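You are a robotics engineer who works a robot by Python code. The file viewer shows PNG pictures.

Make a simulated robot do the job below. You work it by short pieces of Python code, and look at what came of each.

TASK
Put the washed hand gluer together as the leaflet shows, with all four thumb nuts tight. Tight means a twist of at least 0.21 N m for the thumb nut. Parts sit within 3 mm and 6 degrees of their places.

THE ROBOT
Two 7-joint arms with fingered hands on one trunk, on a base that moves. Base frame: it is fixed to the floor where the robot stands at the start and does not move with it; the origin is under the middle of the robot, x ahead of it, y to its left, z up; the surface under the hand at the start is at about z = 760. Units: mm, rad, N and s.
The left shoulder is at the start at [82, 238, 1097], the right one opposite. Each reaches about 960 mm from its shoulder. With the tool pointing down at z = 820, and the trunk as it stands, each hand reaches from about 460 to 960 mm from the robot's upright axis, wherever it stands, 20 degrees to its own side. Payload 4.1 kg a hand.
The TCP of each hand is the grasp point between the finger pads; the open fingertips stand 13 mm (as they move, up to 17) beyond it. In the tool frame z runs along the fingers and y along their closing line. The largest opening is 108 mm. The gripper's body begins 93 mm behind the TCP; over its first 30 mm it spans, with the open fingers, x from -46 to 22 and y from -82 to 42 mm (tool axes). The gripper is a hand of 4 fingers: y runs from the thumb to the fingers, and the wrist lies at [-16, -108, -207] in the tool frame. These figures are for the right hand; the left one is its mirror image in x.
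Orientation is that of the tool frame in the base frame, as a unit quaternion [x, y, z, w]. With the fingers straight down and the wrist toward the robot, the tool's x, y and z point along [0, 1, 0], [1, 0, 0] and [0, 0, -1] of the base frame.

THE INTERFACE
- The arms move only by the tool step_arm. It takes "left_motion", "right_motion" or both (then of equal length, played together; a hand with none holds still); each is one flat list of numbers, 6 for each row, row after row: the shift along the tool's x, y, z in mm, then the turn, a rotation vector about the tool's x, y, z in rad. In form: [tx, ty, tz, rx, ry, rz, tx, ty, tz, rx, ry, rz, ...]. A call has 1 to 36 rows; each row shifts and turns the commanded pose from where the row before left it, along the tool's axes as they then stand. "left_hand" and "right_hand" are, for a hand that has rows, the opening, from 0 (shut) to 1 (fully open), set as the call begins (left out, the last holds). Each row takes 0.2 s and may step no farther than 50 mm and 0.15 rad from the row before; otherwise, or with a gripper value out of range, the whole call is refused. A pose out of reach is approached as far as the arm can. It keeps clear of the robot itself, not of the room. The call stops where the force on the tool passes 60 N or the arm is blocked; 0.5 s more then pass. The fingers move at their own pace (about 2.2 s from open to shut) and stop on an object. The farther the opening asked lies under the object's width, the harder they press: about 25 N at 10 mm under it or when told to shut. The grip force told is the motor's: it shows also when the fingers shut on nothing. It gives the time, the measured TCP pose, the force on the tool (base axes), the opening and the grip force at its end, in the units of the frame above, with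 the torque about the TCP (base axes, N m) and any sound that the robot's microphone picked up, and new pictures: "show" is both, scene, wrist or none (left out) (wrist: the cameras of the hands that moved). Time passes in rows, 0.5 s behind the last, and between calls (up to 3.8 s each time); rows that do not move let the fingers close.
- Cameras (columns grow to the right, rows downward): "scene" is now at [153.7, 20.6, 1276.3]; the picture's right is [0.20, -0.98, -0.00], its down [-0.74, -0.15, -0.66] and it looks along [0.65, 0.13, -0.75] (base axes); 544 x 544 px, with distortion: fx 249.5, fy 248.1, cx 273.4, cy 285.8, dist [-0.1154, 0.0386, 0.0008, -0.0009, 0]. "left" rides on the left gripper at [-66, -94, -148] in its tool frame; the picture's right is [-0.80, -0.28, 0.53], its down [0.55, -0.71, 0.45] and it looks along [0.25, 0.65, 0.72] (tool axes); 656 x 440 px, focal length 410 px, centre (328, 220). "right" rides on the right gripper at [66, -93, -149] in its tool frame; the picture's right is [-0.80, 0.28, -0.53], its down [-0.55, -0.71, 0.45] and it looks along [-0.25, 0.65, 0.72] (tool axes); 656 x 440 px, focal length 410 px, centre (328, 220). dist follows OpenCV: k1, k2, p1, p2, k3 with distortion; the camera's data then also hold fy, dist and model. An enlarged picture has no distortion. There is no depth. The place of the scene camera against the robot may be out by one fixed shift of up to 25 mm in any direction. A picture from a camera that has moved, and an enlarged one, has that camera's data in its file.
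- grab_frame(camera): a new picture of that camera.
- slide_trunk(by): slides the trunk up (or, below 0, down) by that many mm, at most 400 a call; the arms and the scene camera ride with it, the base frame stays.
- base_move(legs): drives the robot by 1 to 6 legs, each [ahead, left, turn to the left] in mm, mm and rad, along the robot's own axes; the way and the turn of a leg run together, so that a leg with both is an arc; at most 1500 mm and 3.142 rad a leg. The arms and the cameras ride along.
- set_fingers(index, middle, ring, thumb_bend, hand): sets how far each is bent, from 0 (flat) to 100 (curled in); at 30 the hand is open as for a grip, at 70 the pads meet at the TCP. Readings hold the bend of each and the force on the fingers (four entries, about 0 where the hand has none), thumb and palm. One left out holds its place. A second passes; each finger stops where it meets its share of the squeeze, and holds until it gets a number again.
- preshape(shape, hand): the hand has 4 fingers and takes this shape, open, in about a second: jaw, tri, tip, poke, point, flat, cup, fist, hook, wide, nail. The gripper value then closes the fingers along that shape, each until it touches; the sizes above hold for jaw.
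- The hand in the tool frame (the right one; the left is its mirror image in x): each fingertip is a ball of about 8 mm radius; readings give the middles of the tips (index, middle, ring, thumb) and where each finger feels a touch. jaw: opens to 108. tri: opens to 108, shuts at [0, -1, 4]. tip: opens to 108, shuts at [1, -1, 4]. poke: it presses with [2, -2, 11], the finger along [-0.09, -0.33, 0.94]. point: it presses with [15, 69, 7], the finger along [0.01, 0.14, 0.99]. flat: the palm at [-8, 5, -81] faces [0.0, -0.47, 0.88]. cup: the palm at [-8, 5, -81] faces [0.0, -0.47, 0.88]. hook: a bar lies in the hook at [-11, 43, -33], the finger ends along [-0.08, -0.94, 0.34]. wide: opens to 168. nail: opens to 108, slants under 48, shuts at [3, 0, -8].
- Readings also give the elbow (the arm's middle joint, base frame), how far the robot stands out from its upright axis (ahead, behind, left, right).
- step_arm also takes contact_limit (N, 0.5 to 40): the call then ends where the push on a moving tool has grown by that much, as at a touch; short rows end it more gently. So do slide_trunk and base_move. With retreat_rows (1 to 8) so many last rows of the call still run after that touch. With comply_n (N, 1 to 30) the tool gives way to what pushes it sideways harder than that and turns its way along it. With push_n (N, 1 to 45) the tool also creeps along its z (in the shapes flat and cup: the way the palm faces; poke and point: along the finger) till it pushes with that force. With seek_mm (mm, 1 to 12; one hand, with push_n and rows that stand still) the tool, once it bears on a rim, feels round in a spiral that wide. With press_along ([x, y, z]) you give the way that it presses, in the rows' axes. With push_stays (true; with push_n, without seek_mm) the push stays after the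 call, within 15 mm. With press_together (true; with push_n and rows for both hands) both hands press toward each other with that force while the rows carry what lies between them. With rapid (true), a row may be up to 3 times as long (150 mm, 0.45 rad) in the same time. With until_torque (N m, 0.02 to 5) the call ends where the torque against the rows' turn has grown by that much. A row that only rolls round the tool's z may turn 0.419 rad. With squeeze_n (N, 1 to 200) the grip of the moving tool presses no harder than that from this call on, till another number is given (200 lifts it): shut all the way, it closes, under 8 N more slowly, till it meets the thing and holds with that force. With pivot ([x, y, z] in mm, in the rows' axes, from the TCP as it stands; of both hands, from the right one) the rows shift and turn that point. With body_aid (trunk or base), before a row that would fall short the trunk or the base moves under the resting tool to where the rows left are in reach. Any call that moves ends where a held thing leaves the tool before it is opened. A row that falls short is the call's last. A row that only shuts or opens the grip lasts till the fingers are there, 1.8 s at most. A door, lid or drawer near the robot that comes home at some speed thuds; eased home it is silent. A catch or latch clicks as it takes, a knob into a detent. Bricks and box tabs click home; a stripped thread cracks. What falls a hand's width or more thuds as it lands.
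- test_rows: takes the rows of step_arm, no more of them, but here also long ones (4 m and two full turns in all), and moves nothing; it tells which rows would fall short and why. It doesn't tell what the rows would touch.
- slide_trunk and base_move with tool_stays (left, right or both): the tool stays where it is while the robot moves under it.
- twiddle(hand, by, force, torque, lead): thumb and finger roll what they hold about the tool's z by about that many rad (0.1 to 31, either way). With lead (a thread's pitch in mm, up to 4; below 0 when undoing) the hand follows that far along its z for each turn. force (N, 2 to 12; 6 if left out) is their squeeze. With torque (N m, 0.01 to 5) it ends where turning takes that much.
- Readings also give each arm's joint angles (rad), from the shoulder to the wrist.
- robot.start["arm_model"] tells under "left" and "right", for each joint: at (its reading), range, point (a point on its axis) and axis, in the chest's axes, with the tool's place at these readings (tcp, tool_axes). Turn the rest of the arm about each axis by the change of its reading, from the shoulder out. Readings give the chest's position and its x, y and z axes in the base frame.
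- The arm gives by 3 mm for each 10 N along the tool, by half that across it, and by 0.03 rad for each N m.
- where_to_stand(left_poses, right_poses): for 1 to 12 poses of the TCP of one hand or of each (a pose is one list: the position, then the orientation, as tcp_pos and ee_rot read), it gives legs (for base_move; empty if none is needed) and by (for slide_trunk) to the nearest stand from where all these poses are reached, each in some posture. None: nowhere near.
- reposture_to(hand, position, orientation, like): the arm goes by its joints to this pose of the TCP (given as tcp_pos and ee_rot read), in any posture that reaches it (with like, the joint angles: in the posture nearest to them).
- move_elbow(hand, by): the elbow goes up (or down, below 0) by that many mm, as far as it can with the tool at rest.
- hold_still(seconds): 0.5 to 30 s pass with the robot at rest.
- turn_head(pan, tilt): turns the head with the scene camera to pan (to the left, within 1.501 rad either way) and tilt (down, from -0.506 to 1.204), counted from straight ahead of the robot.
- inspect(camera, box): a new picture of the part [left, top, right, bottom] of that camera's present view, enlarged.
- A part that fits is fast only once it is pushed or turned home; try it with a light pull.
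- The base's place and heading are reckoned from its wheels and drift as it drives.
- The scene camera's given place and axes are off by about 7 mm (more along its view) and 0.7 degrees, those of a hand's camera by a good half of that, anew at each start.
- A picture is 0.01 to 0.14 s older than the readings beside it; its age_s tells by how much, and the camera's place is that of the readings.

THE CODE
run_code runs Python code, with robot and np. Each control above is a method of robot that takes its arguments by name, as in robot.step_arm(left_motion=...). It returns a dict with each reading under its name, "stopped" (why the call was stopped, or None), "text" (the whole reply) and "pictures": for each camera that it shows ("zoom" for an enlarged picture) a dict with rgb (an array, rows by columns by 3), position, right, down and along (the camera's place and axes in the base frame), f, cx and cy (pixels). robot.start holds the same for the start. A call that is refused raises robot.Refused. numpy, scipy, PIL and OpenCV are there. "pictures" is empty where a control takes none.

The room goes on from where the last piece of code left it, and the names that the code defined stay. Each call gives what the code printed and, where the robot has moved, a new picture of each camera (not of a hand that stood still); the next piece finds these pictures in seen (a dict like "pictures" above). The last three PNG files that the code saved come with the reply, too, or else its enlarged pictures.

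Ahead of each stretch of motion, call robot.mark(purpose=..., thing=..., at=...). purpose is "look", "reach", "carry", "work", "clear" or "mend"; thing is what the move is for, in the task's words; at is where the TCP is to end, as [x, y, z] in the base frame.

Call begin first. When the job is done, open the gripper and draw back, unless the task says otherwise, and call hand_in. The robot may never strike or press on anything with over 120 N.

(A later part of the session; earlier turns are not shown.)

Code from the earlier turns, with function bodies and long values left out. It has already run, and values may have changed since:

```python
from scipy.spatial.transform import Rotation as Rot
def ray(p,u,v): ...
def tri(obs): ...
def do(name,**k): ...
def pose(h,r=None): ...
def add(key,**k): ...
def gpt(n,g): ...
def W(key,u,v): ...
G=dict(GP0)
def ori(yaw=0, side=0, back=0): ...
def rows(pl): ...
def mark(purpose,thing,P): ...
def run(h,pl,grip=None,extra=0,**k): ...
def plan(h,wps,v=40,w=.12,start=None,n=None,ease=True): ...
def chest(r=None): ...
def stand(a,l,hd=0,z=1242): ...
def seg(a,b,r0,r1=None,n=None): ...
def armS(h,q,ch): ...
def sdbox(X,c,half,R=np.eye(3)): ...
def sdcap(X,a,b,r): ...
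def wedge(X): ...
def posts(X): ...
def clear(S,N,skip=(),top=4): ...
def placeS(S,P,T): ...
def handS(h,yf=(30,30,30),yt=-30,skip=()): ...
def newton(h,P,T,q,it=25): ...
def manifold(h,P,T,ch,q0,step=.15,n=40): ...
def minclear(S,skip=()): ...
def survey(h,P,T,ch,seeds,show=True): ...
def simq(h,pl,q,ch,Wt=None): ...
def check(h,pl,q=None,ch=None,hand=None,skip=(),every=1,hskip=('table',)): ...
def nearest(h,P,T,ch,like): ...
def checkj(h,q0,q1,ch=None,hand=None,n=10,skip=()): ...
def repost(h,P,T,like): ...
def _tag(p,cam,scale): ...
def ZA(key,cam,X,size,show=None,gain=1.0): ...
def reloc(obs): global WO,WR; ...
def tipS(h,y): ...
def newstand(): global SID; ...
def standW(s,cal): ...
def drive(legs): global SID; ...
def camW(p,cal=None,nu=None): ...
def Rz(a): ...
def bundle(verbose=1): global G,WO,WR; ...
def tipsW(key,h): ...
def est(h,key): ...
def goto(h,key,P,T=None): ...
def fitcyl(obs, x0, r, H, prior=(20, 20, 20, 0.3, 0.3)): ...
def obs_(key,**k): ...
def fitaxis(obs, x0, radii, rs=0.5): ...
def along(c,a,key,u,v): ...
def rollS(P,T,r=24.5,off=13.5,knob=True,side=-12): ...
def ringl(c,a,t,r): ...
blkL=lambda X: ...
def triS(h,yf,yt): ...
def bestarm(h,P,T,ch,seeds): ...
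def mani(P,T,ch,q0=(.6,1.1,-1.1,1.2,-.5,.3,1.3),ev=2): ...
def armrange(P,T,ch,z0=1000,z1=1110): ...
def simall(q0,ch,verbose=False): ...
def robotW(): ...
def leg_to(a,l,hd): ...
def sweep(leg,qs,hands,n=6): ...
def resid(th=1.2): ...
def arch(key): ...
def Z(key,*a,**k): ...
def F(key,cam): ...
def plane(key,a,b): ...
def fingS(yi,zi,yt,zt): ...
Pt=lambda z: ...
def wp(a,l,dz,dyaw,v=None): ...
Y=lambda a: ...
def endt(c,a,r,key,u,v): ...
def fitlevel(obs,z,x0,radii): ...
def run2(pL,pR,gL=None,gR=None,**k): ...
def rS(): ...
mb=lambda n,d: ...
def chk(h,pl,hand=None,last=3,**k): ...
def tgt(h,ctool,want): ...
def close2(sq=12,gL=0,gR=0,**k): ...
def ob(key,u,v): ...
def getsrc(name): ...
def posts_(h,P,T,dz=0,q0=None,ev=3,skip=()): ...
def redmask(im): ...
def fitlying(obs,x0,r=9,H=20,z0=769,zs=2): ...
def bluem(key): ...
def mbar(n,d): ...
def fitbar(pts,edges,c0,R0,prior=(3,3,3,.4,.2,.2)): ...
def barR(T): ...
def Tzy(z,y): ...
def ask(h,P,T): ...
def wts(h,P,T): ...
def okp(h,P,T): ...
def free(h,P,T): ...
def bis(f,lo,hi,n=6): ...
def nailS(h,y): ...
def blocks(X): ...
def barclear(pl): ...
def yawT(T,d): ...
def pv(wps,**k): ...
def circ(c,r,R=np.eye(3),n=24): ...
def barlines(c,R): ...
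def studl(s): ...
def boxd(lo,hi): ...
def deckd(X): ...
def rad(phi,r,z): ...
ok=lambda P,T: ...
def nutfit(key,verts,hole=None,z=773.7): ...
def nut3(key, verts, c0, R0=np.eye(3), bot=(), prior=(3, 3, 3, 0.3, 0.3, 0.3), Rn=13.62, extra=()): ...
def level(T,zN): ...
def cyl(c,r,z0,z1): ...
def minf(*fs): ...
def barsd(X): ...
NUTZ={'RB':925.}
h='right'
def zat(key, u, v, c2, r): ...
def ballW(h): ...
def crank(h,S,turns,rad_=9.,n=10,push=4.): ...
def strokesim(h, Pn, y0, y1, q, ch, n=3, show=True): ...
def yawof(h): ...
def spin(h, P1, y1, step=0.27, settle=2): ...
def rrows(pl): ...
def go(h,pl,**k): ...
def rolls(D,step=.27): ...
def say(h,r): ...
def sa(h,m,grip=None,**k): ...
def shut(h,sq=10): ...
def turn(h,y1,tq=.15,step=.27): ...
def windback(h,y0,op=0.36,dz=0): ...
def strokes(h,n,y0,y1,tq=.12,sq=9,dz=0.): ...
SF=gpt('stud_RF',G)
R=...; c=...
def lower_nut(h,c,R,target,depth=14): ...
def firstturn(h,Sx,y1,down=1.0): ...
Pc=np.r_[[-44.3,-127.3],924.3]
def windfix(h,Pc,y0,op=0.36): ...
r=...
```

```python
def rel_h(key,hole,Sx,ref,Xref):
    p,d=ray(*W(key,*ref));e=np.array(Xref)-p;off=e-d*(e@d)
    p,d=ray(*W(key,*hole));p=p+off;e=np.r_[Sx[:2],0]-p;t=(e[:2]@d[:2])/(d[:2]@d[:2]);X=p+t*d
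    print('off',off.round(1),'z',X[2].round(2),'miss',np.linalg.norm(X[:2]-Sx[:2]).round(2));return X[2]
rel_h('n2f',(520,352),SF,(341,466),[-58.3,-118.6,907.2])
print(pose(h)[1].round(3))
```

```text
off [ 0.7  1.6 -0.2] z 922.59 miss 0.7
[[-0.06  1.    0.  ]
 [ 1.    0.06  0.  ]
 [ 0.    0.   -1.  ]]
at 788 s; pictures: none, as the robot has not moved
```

```python
def recentre(h,Pc,grip=None,tol=.8):
    P,T=pose(h)
    if np.linalg.norm(P-Pc)>tol:
        k={h+'_motion':rows([(P,T),(np.array(Pc,float),T)])}
        if grip is not None:k[h+'_hand']=float(grip)
        do('step_arm',**k)
def strokes(h,n,Pc,y0,y1,tq=.12,sq=9,step=.25):
    for k in range(n):
        r=windback(h,y0)
        if r['stopped'] or abs(yawof(h)-y0)>4 or max(r[h+'_finger forces'])>2:print('windback trouble');return r
        recentre(h,Pc,0.3)
        r=shut(h,sq)
        if r[h+'_width']<18:print('grip trouble');return r
        r=turn(h,y1,tq=tq,step=step)
        if r['stopped'] or abs(yawof(h)-y1)>4 or r[h+'_width']<18:return r
    return r
Pc=np.array([-44.2,-127.3,922.8])
r=strokes(h,3,Pc,184,4)
print(r['right_fingertips'],r['right_touch'])
Z('n2f','right',[230,220,440,390],'a.png',gain=1.3)
```

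```text
t 793 P [ -43.  -128.2  924. ] yaw 184 F [-0.2, 0.4, 0.0] Mz 0.01 w 40.2 ff 0.0 0.0 q [ 1.1  0.7 -1.4  1.9  1.9 -1.5 -1.9] 
  t 795 P [ -44.8 -127.3  923. ] yaw 185 F [0.1, 0.9, 0.5] Mz -0.01 w 21.6 ff 7.5 9.5 q [ 1.1  0.7 -1.4  1.9  1.9 -1.5 -1.8] 
  t 798 P [ -44.3 -126.9  921.9] yaw 4 F [2.4, 4.8, 2.4] Mz 0.06 w 22.6 ff 12.8 6.2 q [ 0.2  0.6 -1.   2.3 -0.1 -1.6  1.1] 
  t 804 P [ -43.1 -127.9  923.2] yaw 184 F [0.0, -0.7, -1.0] Mz -0.02 w 38.9 ff 0.1 0.1 q [ 1.2  0.7 -1.5  1.9  1.9 -1.5 -1.9] 
  t 806 P [ -45.  -125.9  922.2] yaw 184 F [0.5, -1.2, 1.1] Mz 0.04 w 25.9 ff 7.0 8.3 q [ 1.2  0.7 -1.5  1.9  1.9 -1.5 -1.9] 
  t 809 P [ -45.  -126.2  922.4] yaw 4 F [3.1, 2.9, 1.1] Mz 0.01 w 24.9 ff 9.7 5.3 q [ 0.3  0.6 -1.1  2.4 -0.1 -1.6  1.2] 
STOPPED: stopped in row 14 (right hand): the torque grew by the amount asked; the commanded pose is now the measured one
  t 813 P [ -46.8 -129.4  919.6] yaw 156 F [0.0, 0.8, 0.1] Mz 0.0 w 40.7 ff 0.0 0.1 q [ 1.1  0.8 -1.4  2.   1.9 -1.2 -1.5] ['stopped in row 14 (right hand): the torque grew by the amount asked; the commanded pose is now the measured one']
windback trouble
Traceback (most recent call last):
  File "code347", line 19, in <module>
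    print(r['right_fingertips'],r['right_touch'])
                                ~^^^^^^^^^^^^^^^
KeyError: 'right_touch'
at 813 s; pictures: scene, right
```

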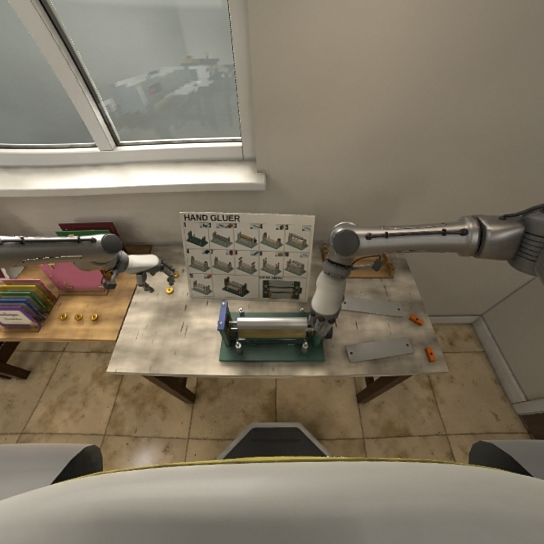

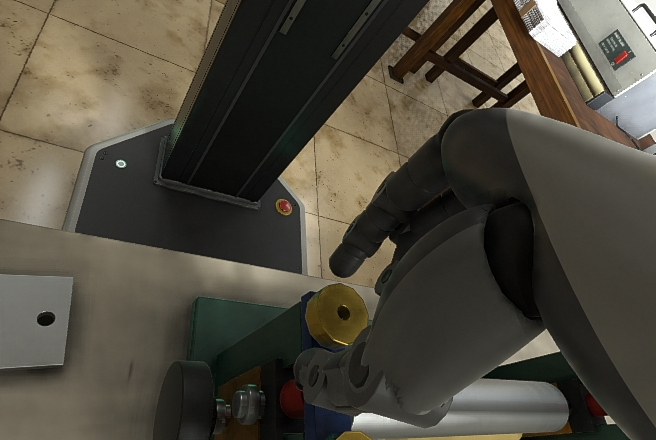

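```python
P,T=pose(h)
Pc=np.array([-44.2,-127.3,923.0])
r=sa(h,rows([(P,T),(Pc,ori(154))]),grip=0.32)
r=shut(h,10)
r=turn(h,4,.12,.22)
Z('n2f','right',[230,220,440,390],'a.png',gain=1.3)
```

```text
t 814 P [ -43.9 -128.2  924.4] yaw 155 F [-0.4, 0.6, 0.1] Mz 0.02 w 34.7 ff 0.7 0.1 q [ 1.1  0.8 -1.4  2.   1.9 -1.2 -1.5] 
  t 815 P [ -43.4 -129.   923.2] yaw 155 F [1.8, 0.1, -0.2] Mz -0.03 w 26.7 ff 5.4 7.6 q [ 1.1  0.8 -1.4  2.   1.9 -1.2 -1.5] 
  t 818 P [ -45.4 -128.6  923.3] yaw 4 F [-2.8, 0.0, 0.4] Mz 0.01 w 25.6 ff 3.9 6.0 q [ 0.3  0.7 -1.1  2.4 -0.1 -1.6  1.2]
at 818 s; pictures: scene, right, a.png
```

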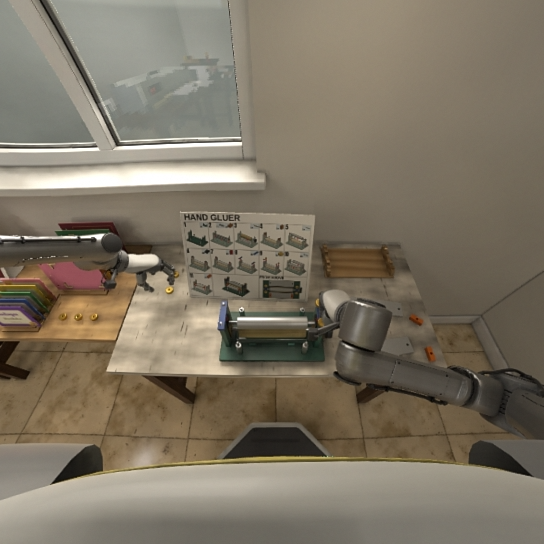

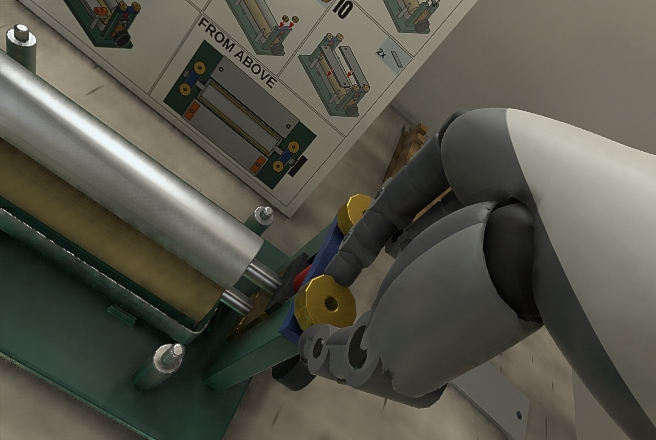

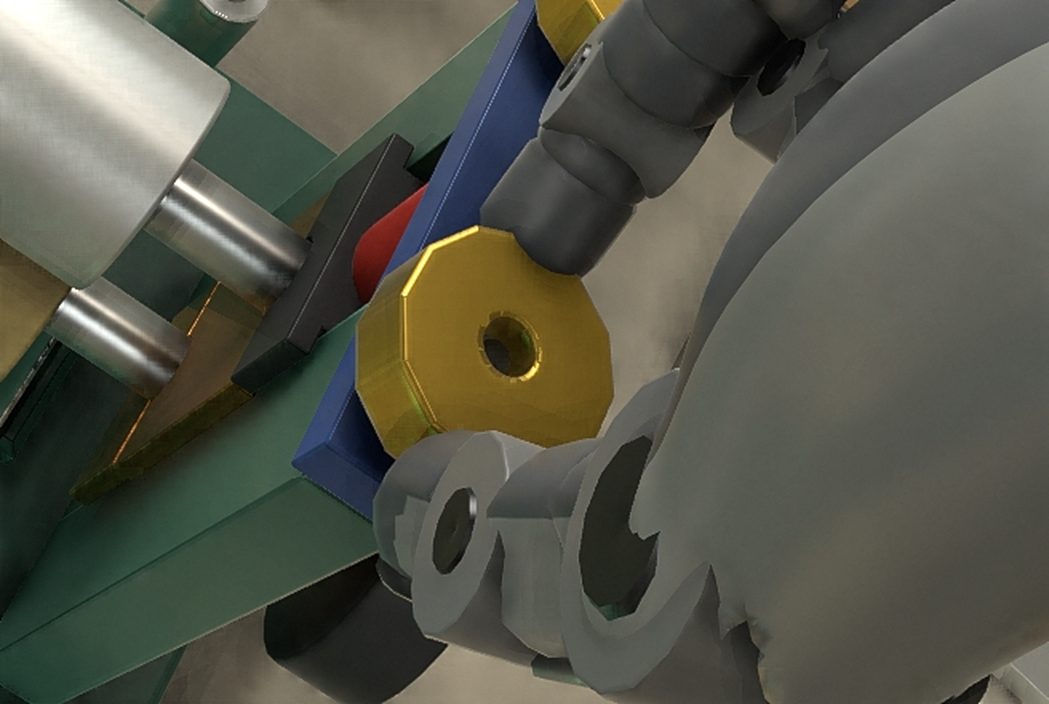

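```python
def quarter(h,Pc,y0,y1,tq,sq,step=.2,lift=0):
    y=yawof(h)
    r=sa(h,[0.]*6+[0,0,-float(lift),0,0,0.]+rolls(-np.radians(y0-y),.3),grip=.35,until_torque=.2)
    if r['stopped']:return r
    recentre(h,Pc,0.3)
    r=shut(h,sq)
    if r[h+'_width']<18:print('grip trouble');return r
    return turn(h,y1,tq=tq,step=step)
Pc=np.array([-44.2,-127.3,920.0])
for k in range(3):
    r=quarter(h,Pc,134,44,.12,12)
    if r['stopped'] or abs(r['right_moment'][2])>.08:break
Z('n2f','right',[230,220,440,390],'a.png',gain=1.3)
```

```text
t 822 P [ -44.  -128.6  923.6] yaw 134 F [-0.2, 0.1, 0.5] Mz -0.01 w 36.3 ff 0.1 0.0 q [ 1.1  0.9 -1.5  2.1  1.9 -0.9 -1.2] 
  t 824 P [ -43.1 -128.   919.8] yaw 134 F [0.6, 0.8, -0.2] Mz 0.0 w 19.0 ff 11.3 11.4 q [ 1.1  0.9 -1.5  2.   1.9 -0.9 -1.2] 
  t 826 P [ -43.7 -126.7  919.7] yaw 44 F [1.9, 2.1, -0.8] Mz 0.07 w 18.7 ff 14.1 10.7 q [ 0.5  1.  -1.2  2.4  0.3 -1.   0.8] 
  t 830 P [ -44.7 -126.2  919.7] yaw 134 F [0.8, 0.2, 0.1] Mz -0.02 w 35.8 ff 0.0 0.0 q [ 1.2  0.9 -1.6  2.   1.9 -0.9 -1.3] 
  t 832 P [ -45.1 -126.9  919.8] yaw 134 F [-0.4, 1.4, 0.5] Mz 0.02 w 21.4 ff 10.9 9.5 q [ 1.2  0.9 -1.6  2.   1.9 -0.9 -1.3] 
STOPPED: stopped in row 9 (right hand): the torque grew by the amount asked; the commanded pose is now the measured one
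  t 835 P [ -45.1 -126.6  919.8] yaw 61 F [-0.9, 2.4, 0.0] Mz 0.06 w 21.8 ff 12.0 9.7 q [ 0.6  1.1 -1.3  2.3  0.5 -0.8  0.5] ['stopped in row 9 (right hand): the torque grew by the amount asked; the commanded pose is now the measured one']
at 835 s; pictures: scene, right, a.png
```

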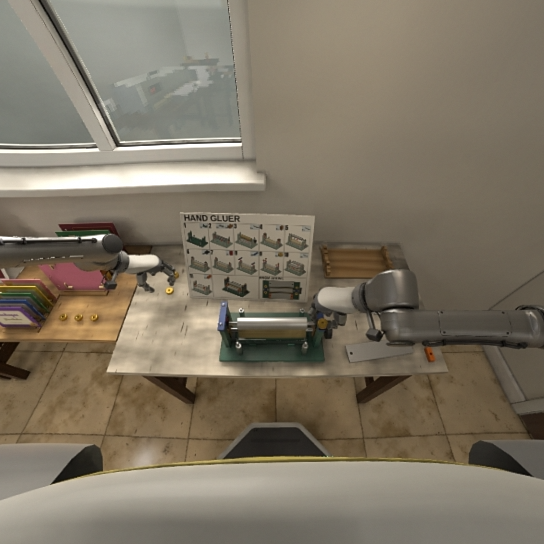

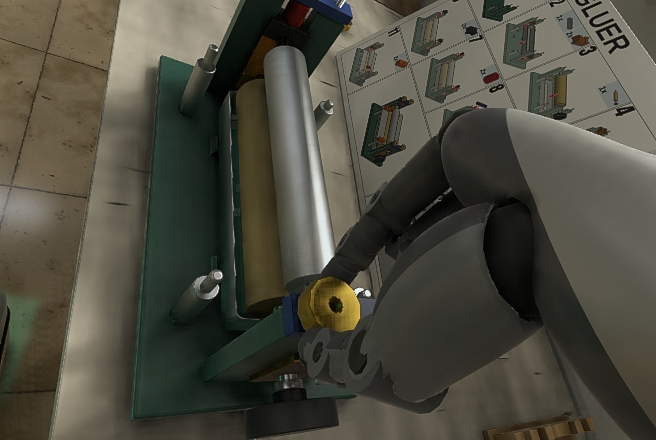

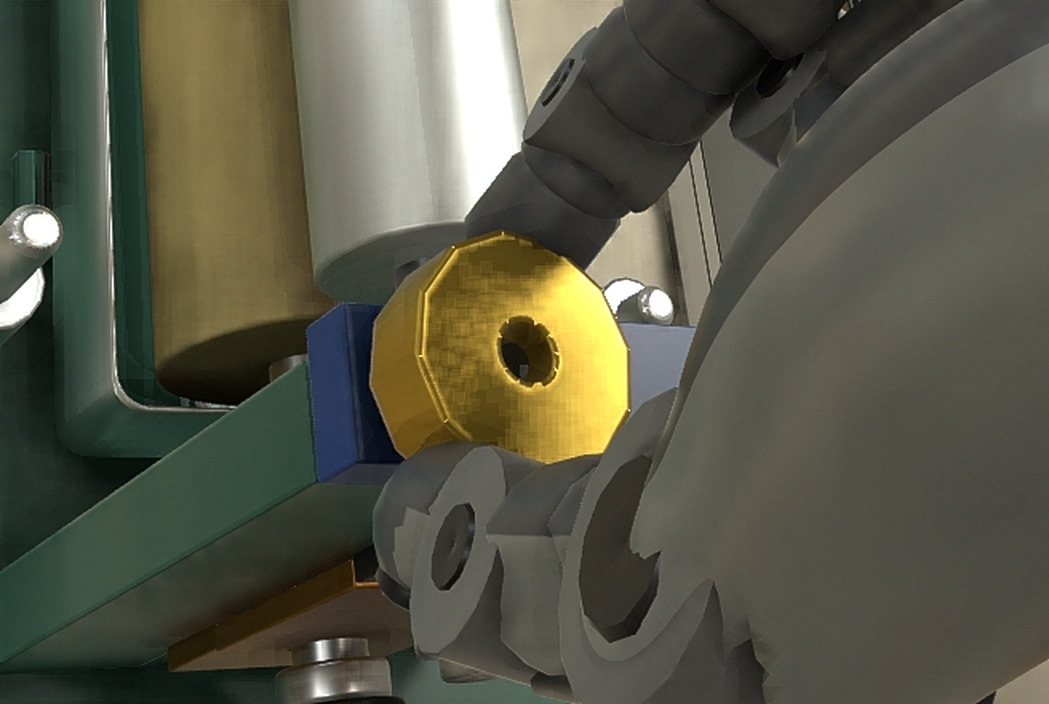

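```python
P,T=pose(h)
x=nutfit('n2f',[(503,235),(561,259),(602,292),(626,348),(628,410),(447,421),(421,355),(426,291),(454,249)],(528,351),z=920.8)
def flatyaw(x,near):
    y=(np.degrees(x[3])+15)%30;return y+30*np.round((near-y)/30)
y0=flatyaw(x,125);print(y0)
Pc=np.array([-44.4,-127.3,919.3])
r=sa(h,[0.]*12+rolls(-np.radians(y0-yawof(h)),.3),grip=.35,until_torque=.2)
recentre(h,Pc,0.3)
r=shut(h,24);r=sa(h,[0.]*12)
print(r['right_fingertips'],r.get('right_touch'))
r=turn(h,46,tq=.28,step=.08)
print(r['right_fingertips'],r.get('right_touch'),r['right_moment'])
Z('n2f','right',[230,220,440,390],'a.png',gain=1.3)
```

```text
centre [ -43.8 -127.3] hole [ -43.8 -127.1] R 13.57 flat normal 17.812080214305663 rms 0.28
137.81208021430567
  t 838 P [ -45.6 -126.   920.3] yaw 138 F [0.3, 0.3, 0.6] Mz 0.0 w 38.5 ff 0.0 0.1 q [ 1.2  0.9 -1.6  2.   1.9 -0.9 -1.4] 
  t 840 P [ -43.9 -127.5  918.9] yaw 138 F [0.3, -2.1, -0.5] Mz -0.05 w 24.6 ff 21.0 20.1 q [ 1.2  0.9 -1.6  2.   1.9 -0.9 -1.4] 
  t 840 P [ -45.  -130.4  919.4] yaw 138 F [-3.0, -6.7, 1.7] Mz 0.05 w 22.2 ff 23.5 20.6 q [ 1.2  0.9 -1.6  2.   2.  -0.9 -1.4] 
[[0.1, 18.1, 4.0], [-8.6, -3.0, -62.5], [-26.5, -4.8, -70.9], [-0.1, -16.6, 2.0]] [[-1.8, 15.4, 3.7], None, None, [-1.5, -11.6, 3.3]]
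STOPPED: stopped in row 17 (right hand): the torque grew by the amount asked; the commanded pose is now the measured one
  t 847 P [ -56.5 -124.5  917.6] yaw 70 F [-17.0, -2.9, -0.6] Mz -0.08 w 18.2 ff 17.1 20.9 q [ 0.8  1.1 -1.4  2.3  0.7 -0.7  0.4] ['stopped in row 17 (right hand): the torque grew by the amount asked; the commanded pose is now the measured one']
[[1.0, 8.9, 1.8], [-8.7, -3.2, -64.4], [-26.2, -3.4, -70.5], [0.5, -10.3, 1.3]] [[-1.2, 7.6, 3.8], None, None, [-2.8, -8.2, 0.9]] [0.07, 0.01, -0.08]
at 847 s; pictures: scene, right, a.png
```

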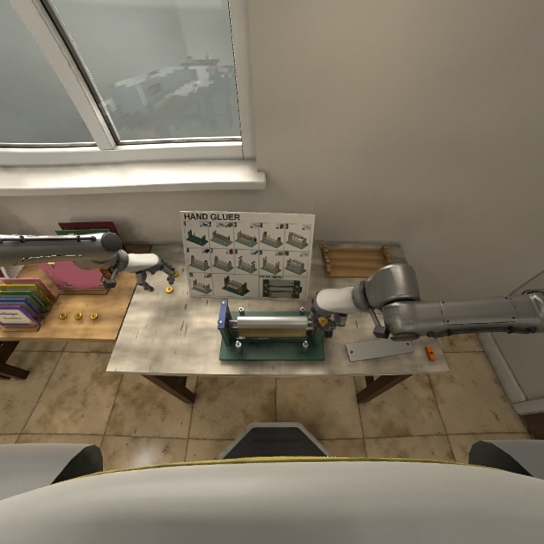

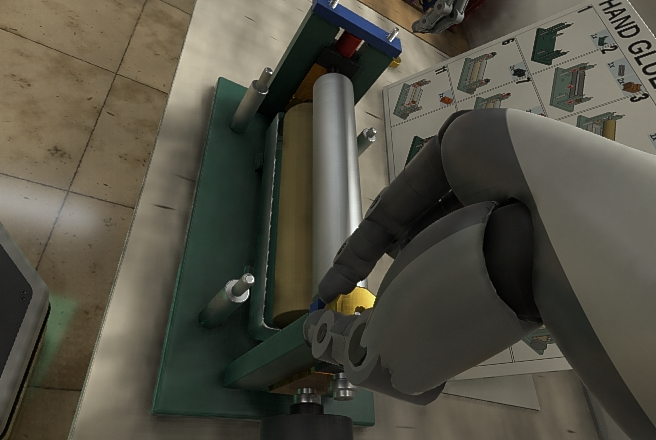

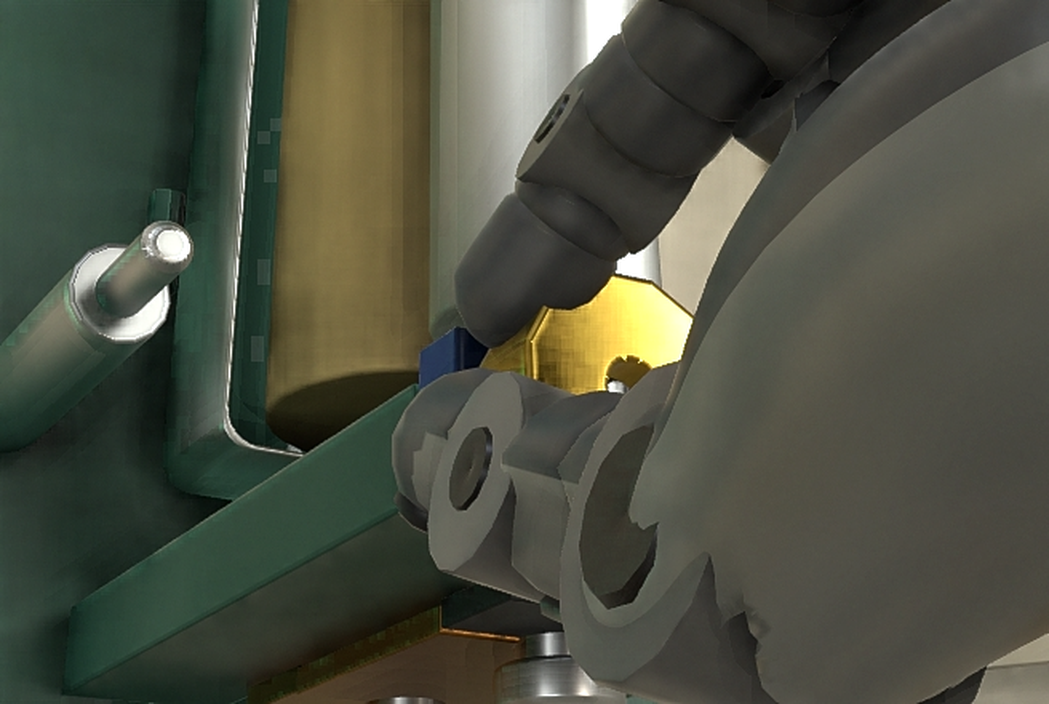

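```python
P,T=pose(h)
PH=np.array([-44.3,-127.3,946.])
mark('mend','thumb nut',PH)
pl=plan(h,[(P+[0,0,12],T,8),(PH,ori(112),14)],w=.14)
r=run(h,[pl[0]]*4+pl,grip=.42)
r=do('preshape',shape='tri',hand=h)
Z('n2f','right',[200,250,410,420],'a.png',gain=1.3)
ZA('n2g','scene',SF+[15,10,0],60,'b.png')
```

```text
right t 851.8 P [ -38.63 -130.06  947.1 ] F [ 0.54  0.96 -0.3 ] M [ 0.   -0.01  0.01] w 45.1 grip 0.1 ff [0.0, 0.0, 0.1, 0.0, 0.1, 0.1]
   q [1.243, 1.047, -1.681, 2.183, 1.693, -0.614, -0.81] elbow [-106.69 -494.9  1328.1 ] chest z 1342.9
   err [ 5.67 -2.76  1.1 ] rot deg [-0.13 -0.57 -0.52]
    ["right joints allow a turn about the tool's z of: [2.269, -3.665]"]
at 853 s; pictures: scene, right, a.png, b.png
```

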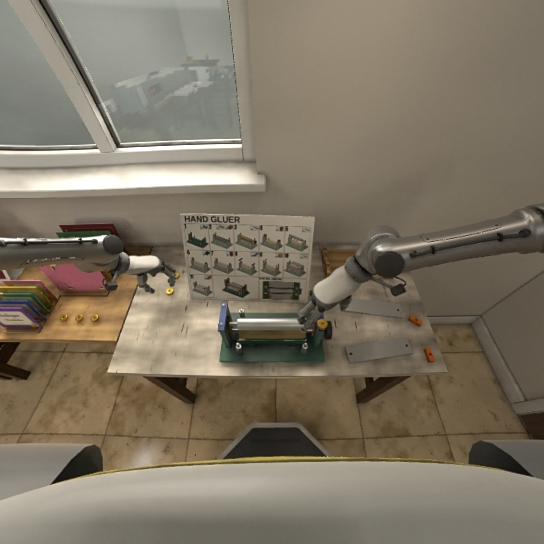

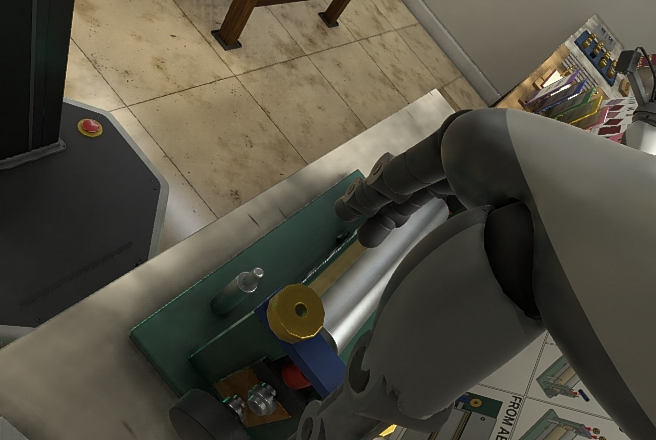

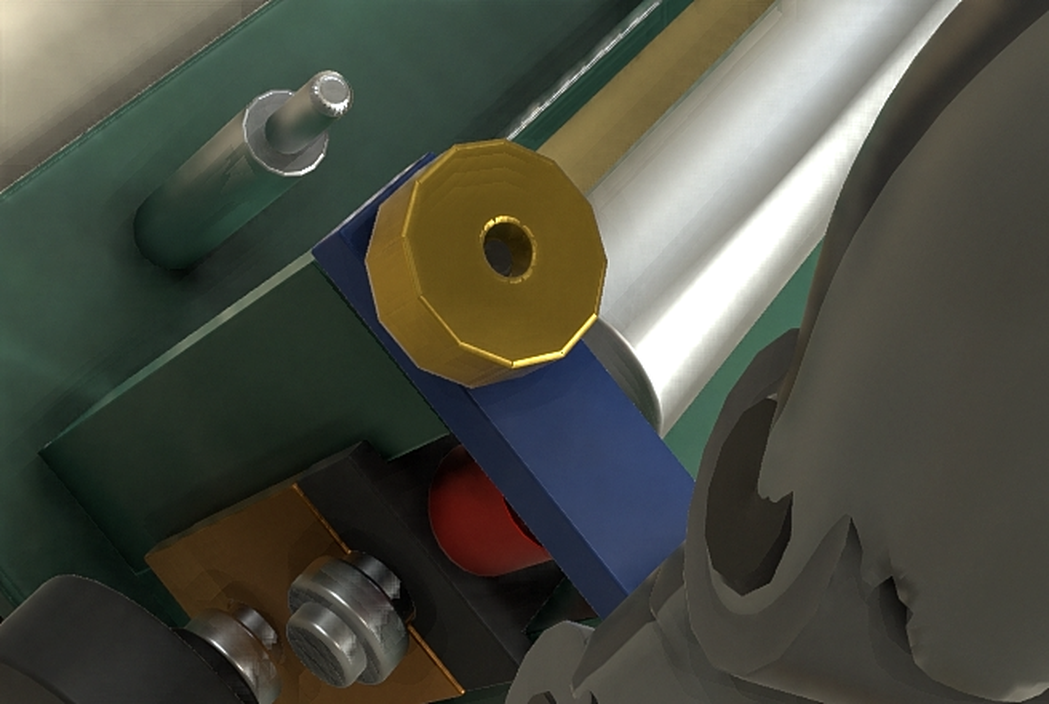

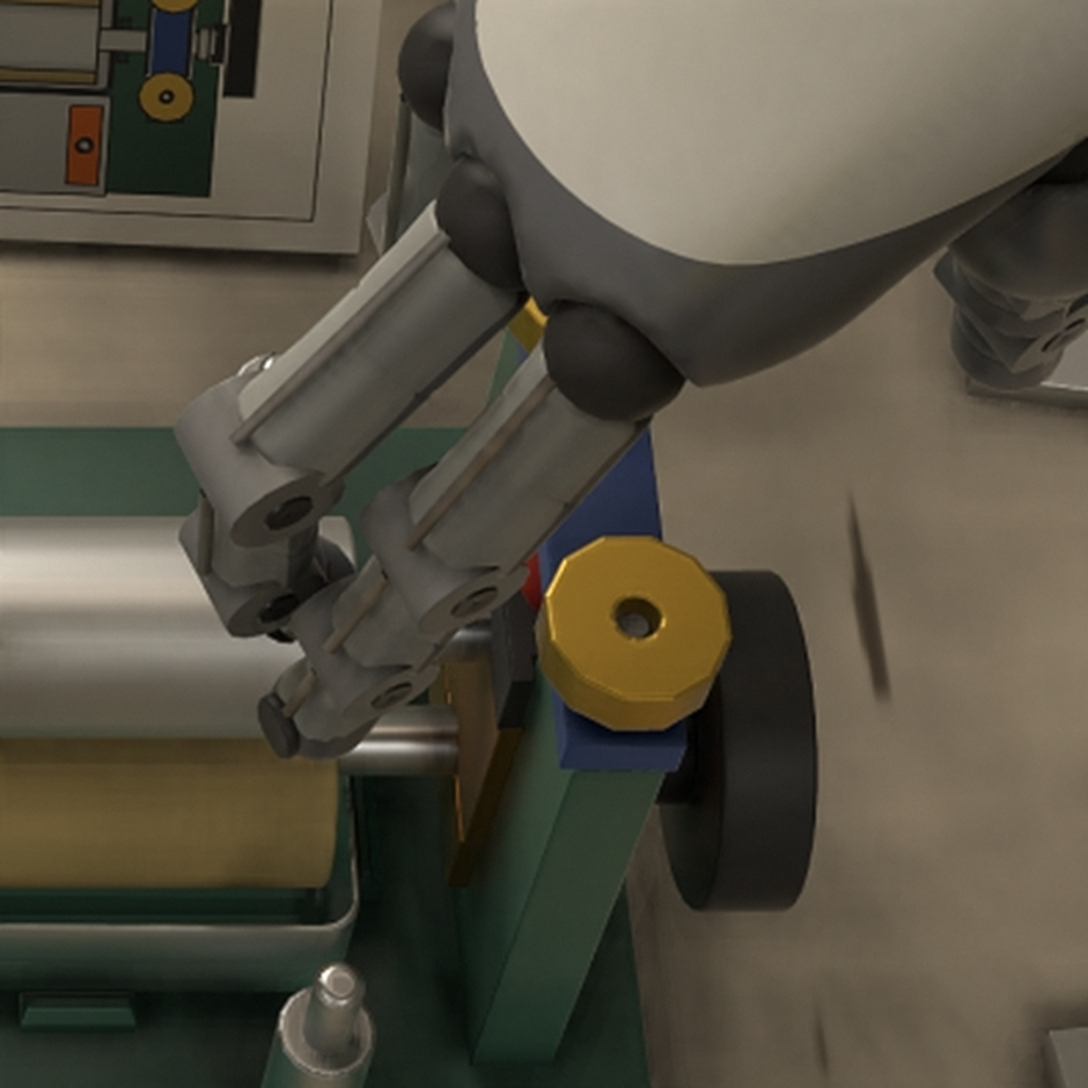

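```python
add('n2f',pin_RF=(333,92),pfoot_RFo=(39,453));add('n2g',pin_RF=(339,983),pfoot_RFo=(553,1061),pfoot_RFi=(475,1062));bundle(0)
c,R=nut3('n2f',[(457,143),(502,140),(551,162),(589,207),(605,261),(597,317),(563,355),(512,364),(459,342),(421,294),(404,236),(415,180)],SF+[0,0,2],bot=[(365,258),(379,314),(417,364),(472,387)],extra=[('n2f',508,248,2),('n2g',637,618,2),('n2g',606,538,0),('n2g',657,539,0),('n2g',702,562,0),('n2g',727,598,0),('n2g',731,641,0),('n2g',710,679,0),('n2g',668,697,0),('n2g',618,697,0),('n2g',573,675,0),('n2g',548,637,0),('n2g',547,594,0),('n2g',567,557,0)])
def flatR(R,near):
    y=(np.degrees(np.arctan2(R[1,0],R[0,0]))+15)%30;return y+30*np.round((near-y)/30)
y0=flatR(R,125);print(y0,gpt('stud_RF',G))
```

```text
nut top [ -44.29 -126.86  921.51] tilt [-0.9 -2.1] vertex ang 13.2 sd [0.02 0.02 0.04] [0.2 0.2 0.1] rms 2.44
118.20365859218089 [ -44.14 -127.29  918.62]
at 853 s; pictures: none, as the robot has not moved
```

```python
P,T=pose(h)
Pc=np.array([-44.2,-127.2,919.6]);TS=ori(y0)
mark('work','thumb nut',Pc)
pl=plan(h,[(Pc+[0,0,20],TS,3),(Pc+[0,0,12],TS,4),(Pc,TS,5)])
r=run(h,pl,grip=.38,contact_limit=4)
recentre(h,Pc,0.3,tol=1.)
r=shut(h,20);r=sa(h,[0.]*12)
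print(r['right_fingertips'],r.get('right_touch'),r['right_finger forces'],r['right_moment'])
Z('n2f','right',[230,220,440,390],'a.png',gain=1.3)
```

```text
right t 855.1 P [ -43.21 -126.34  918.7 ] F [-0.54  0.02 -0.2 ] M [-0.01  0.    0.03] w 41.0 grip 0.2 ff [0.1, 0.1, 0.0, 0.0, 0.1, 0.0]
   q [1.201, 0.983, -1.669, 2.108, 1.759, -0.679, -0.983] elbow [ -96.69 -482.95 1308.8 ] chest z 1342.9
   err [ 0.99  0.86 -0.9 ] rot deg [-0.34 -0.01  0.35]
    ["right joints allow a turn about the tool's z of: [2.967, -3.665]"]
  t 857 P [ -45.2 -125.7  919.4] yaw 119 F [-2.1, -0.1, -0.1] Mz 0.01 w 20.7 ff 7.2 10.8 q [ 1.2  1.  -1.7  2.1  1.8 -0.7 -1. ] 
  t 858 P [ -45.2 -125.8  919.5] yaw 119 F [-1.2, 1.6, -0.4] Mz 0.02 w 20.0 ff 7.7 10.8 q [ 1.2  1.  -1.7  2.1  1.8 -0.7 -1. ] 
[[10.2, 13.3, 3.9], [-9.5, 16.0, 4.2], [-26.7, -5.6, -70.7], [-1.5, -20.3, 2.7]] [[7.4, 11.0, 5.4], [-7.9, 11.5, 3.8], None, [-1.1, -14.9, 1.8]] [7.7, 6.4, 0.0, 0.1, 10.8, 0.0] [0.01, 0.02, 0.02]
at 858 s; pictures: scene, right, a.png
```

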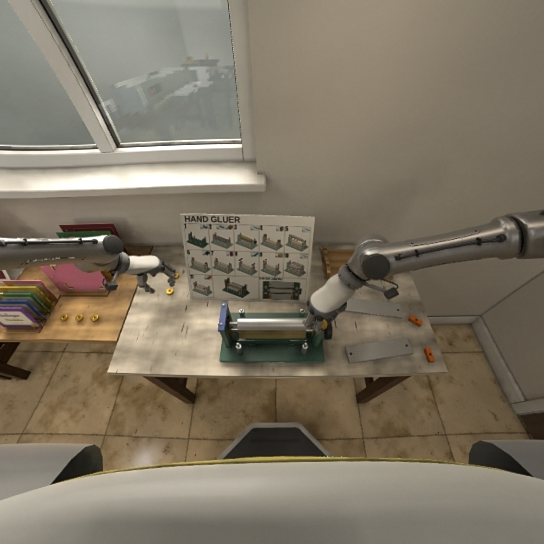

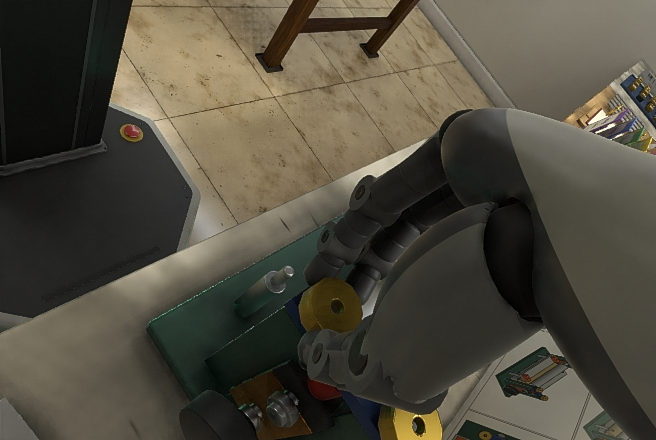

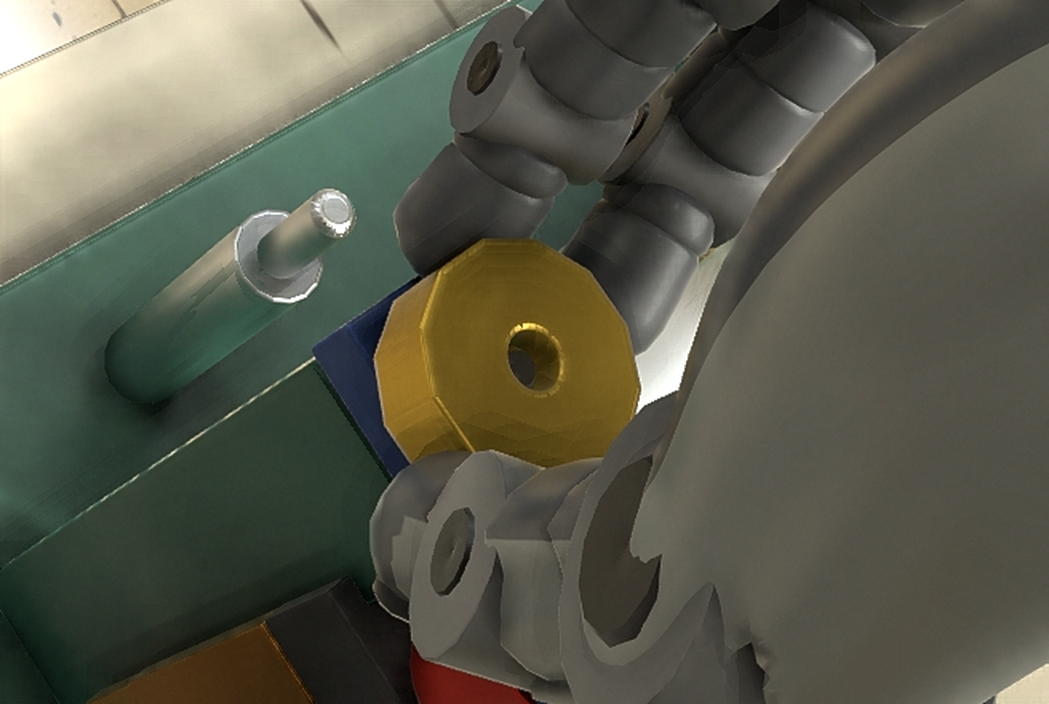

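```python
r=turn(h,76,tq=.28,step=.07)
print(r['right_fingertips'],r.get('right_touch'),r['right_finger forces'],r['right_moment'],r['right_finger_force'])
Z('n2f','right',[230,220,440,390],'a.png',gain=1.3)
```

```text
STOPPED: stopped in row 6 (right hand): the torque grew by the amount asked; the commanded pose is now the measured one
  t 860 P [ -45.8 -126.4  919.3] yaw 100 F [-1.8, -0.2, -0.5] Mz 0.24 w 18.5 ff 14.3 16.1 q [ 1.2  1.1 -1.7  2.2  1.4 -0.5 -0.5] ['stopped in row 6 (right hand): the torque grew by the amount asked; the commanded pose is now the measured one']
[[10.0, 13.0, 3.5], [-9.5, 16.0, 4.2], [-28.2, -4.3, -71.6], [-0.9, -19.3, 2.1]] [[6.8, 11.7, 4.1], [-7.1, 11.6, 3.3], None, [1.0, -14.6, 1.3]] [14.3, 9.8, 0.0, 0.0, 16.1, 0.0] [0.01, 0.05, 0.24] 19.8
at 861 s; pictures: scene, right, a.png
```

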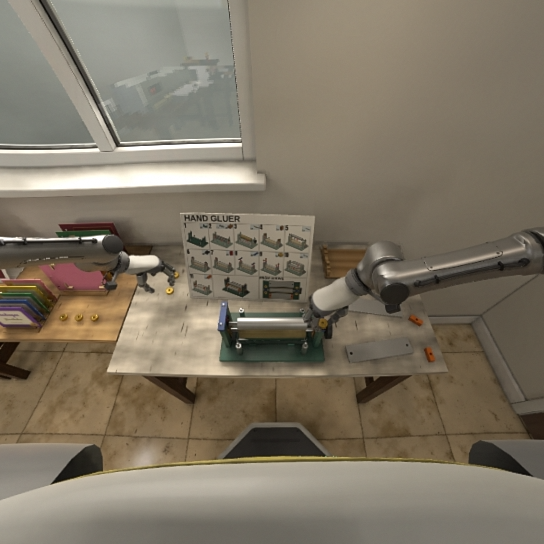

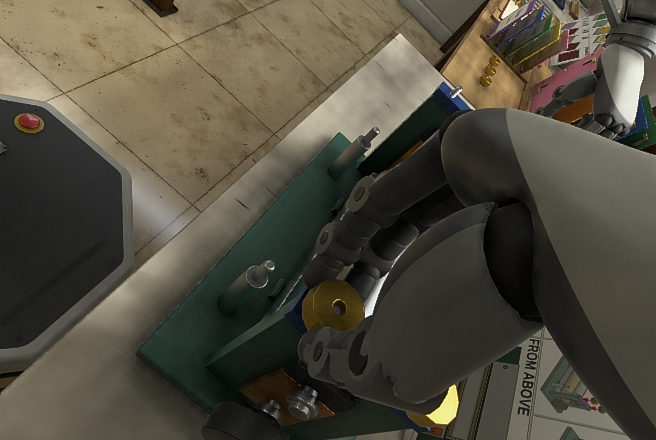

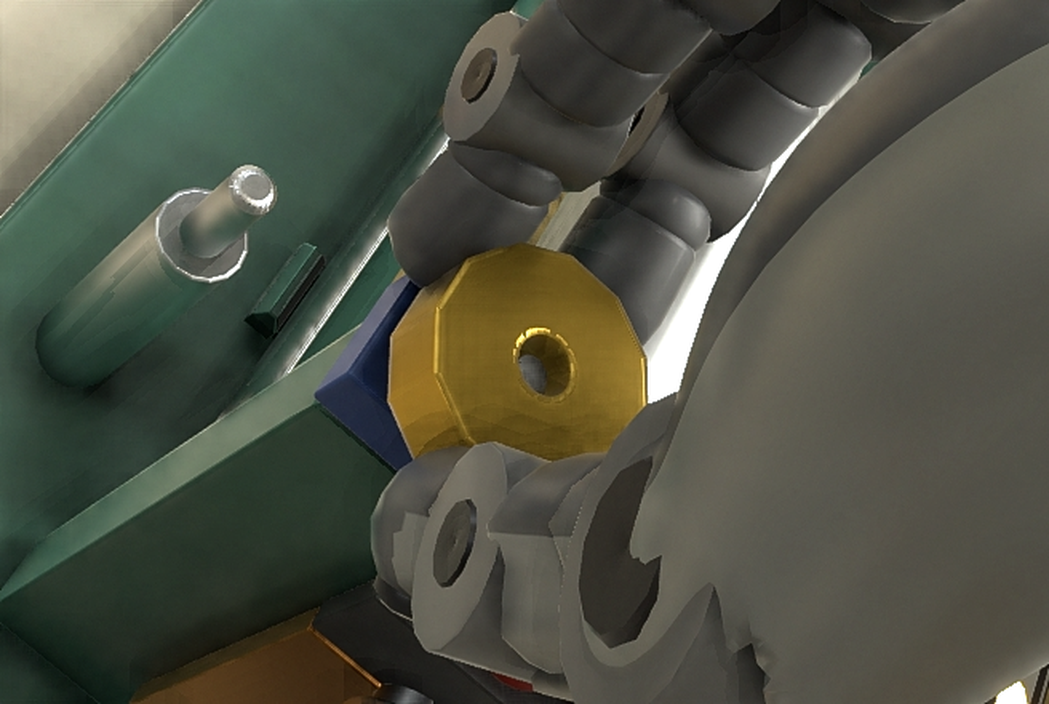

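```python
x=nutfit('n2f',[(524,245),(579,261),(619,300),(643,359),(642,420),(466,434),(438,373),(440,307),(468,260)],(545,364),z=921.2)
r=do('hold_still',seconds=0.5);print(r['right_moment'],r.get('right_mean force'),[k for k in r if 'mean' in k])
```

```text
centre [ -43.3 -127.1] hole [ -43.4 -127.1] R 13.63 flat normal 27.641025367432867 rms 0.3
[0.03, 0.03, 0.2] [-2.08, 0.58, 0.01] ['left_mean force', 'right_mean force']
at 861 s; pictures: scene
```

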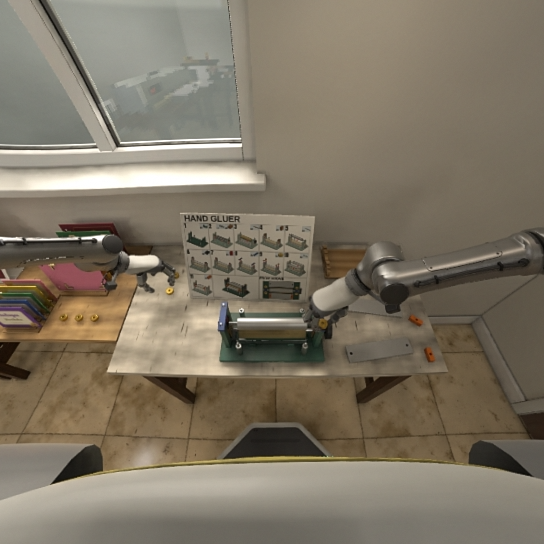

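```python
NUTZ['RF']=921.5
x=nutfit('br',[(502,277),(550,277),(594,296),(624,332),(629,372),(612,410),(574,429),(524,428),(477,407),(446,370),(443,330),(462,295)],(537,350),z=921.9)
y0=flatyaw(x,100);print(y0)
S=gpt('stud_RB',G);P,T=pose(h)
Pc=np.r_[S[:2],920.2];TS=ori(y0)
pl=plan(h,[(P+[0,0,19],T,12),(Pc+[0,0,19],TS,22),(Pc,TS,7)])
q=chk(h,pl,hand=triS(h,28,-28),hskip=())
mark('reach','thumb nut',Pc)
r=run(h,[pl[0]]*4+pl,grip=.38)
Z('n1i','right',[230,220,440,390],'a.png',gain=1.3)
```

```text
centre [  14.7 -127.6] hole [  15.  -127.7] R 13.81 flat normal 29.260499856938722 rms 0.17
89.26049985693872
right 11 rows; min lim 0.28 min clear [(5, 'thumb', 'nuts', '0'), (5, 'thumb', 'nuts', '1')] q_end [ 1.15  1.03 -1.67  2.09  1.37 -0.48 -0.32]
right t 865.3 P [  17.03 -129.75  921.4 ] F [ 0.24 -0.44  0.1 ] M [ 0.04  0.01 -0.01] w 42.6 grip 0.0 ff [0.1, 0.0, 0.0, 0.0, 0.1, 0.0]
   q [1.154, 1.04, -1.674, 2.103, 1.326, -0.476, -0.281] elbow [-117.63 -502.57 1300.1 ] chest z 1336.6
   err [ 1.14 -1.86  1.2 ] rot deg [-0.24 -0.53 -0.39]
    ["right joints allow a turn about the tool's z of: [2.094, -4.014]"]
at 865 s; pictures: scene, right, a.png
```

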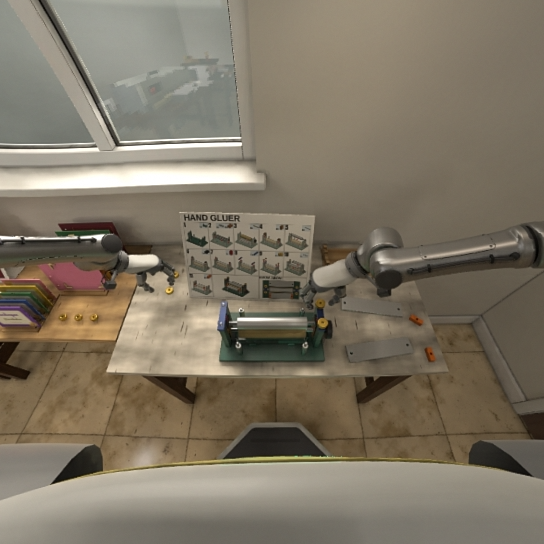

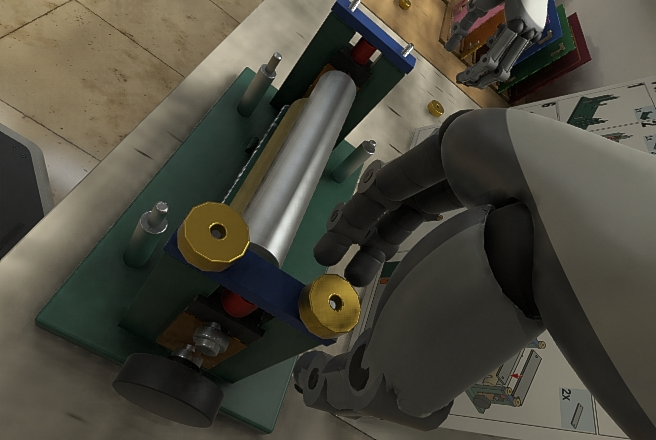

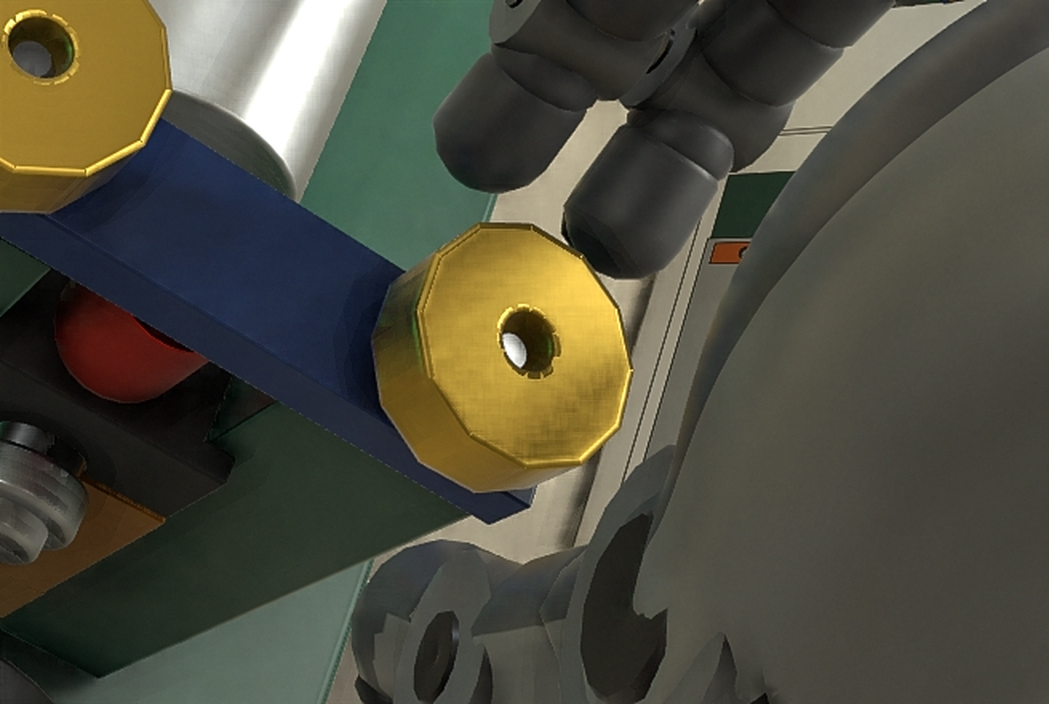

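```python
mark('work','thumb nut',Pc)
recentre(h,Pc,0.3)
r=shut(h,20)
r=turn(h,45,tq=.27,step=.10)
print(r['right_fingertips'],r.get('right_touch'),r['right_finger forces'],r['right_moment'],r['right_finger_force'])
Z('n1i','right',[230,220,440,390],'a.png',gain=1.3)
```

```text
t 867 P [  15.4 -127.9  918.9] yaw 89 F [1.1, -0.4, -0.5] Mz 0.04 w 21.0 ff 9.4 18.3 q [ 1.1  1.  -1.7  2.1  1.3 -0.5 -0.3] 
  t 870 P [  14.9 -127.4  919.4] yaw 45 F [-3.6, 1.3, -0.9] Mz 0.07 w 18.1 ff 10.2 18.0 q [ 0.7  1.  -1.3  2.2  0.4 -0.9  0.8] 
[[10.1, 15.2, 4.3], [-9.0, 18.9, 4.9], [-27.4, -5.5, -71.3], [-0.7, -17.1, 2.7]] [[6.5, 12.4, 4.0], [-4.3, 16.1, 11.1], None, [-0.9, -12.0, 2.4]] [10.2, 11.7, 0.1, 0.0, 18.0, 0.1] [0.16, -0.04, 0.07] 19.8
at 870 s; pictures: scene, right, a.png
```

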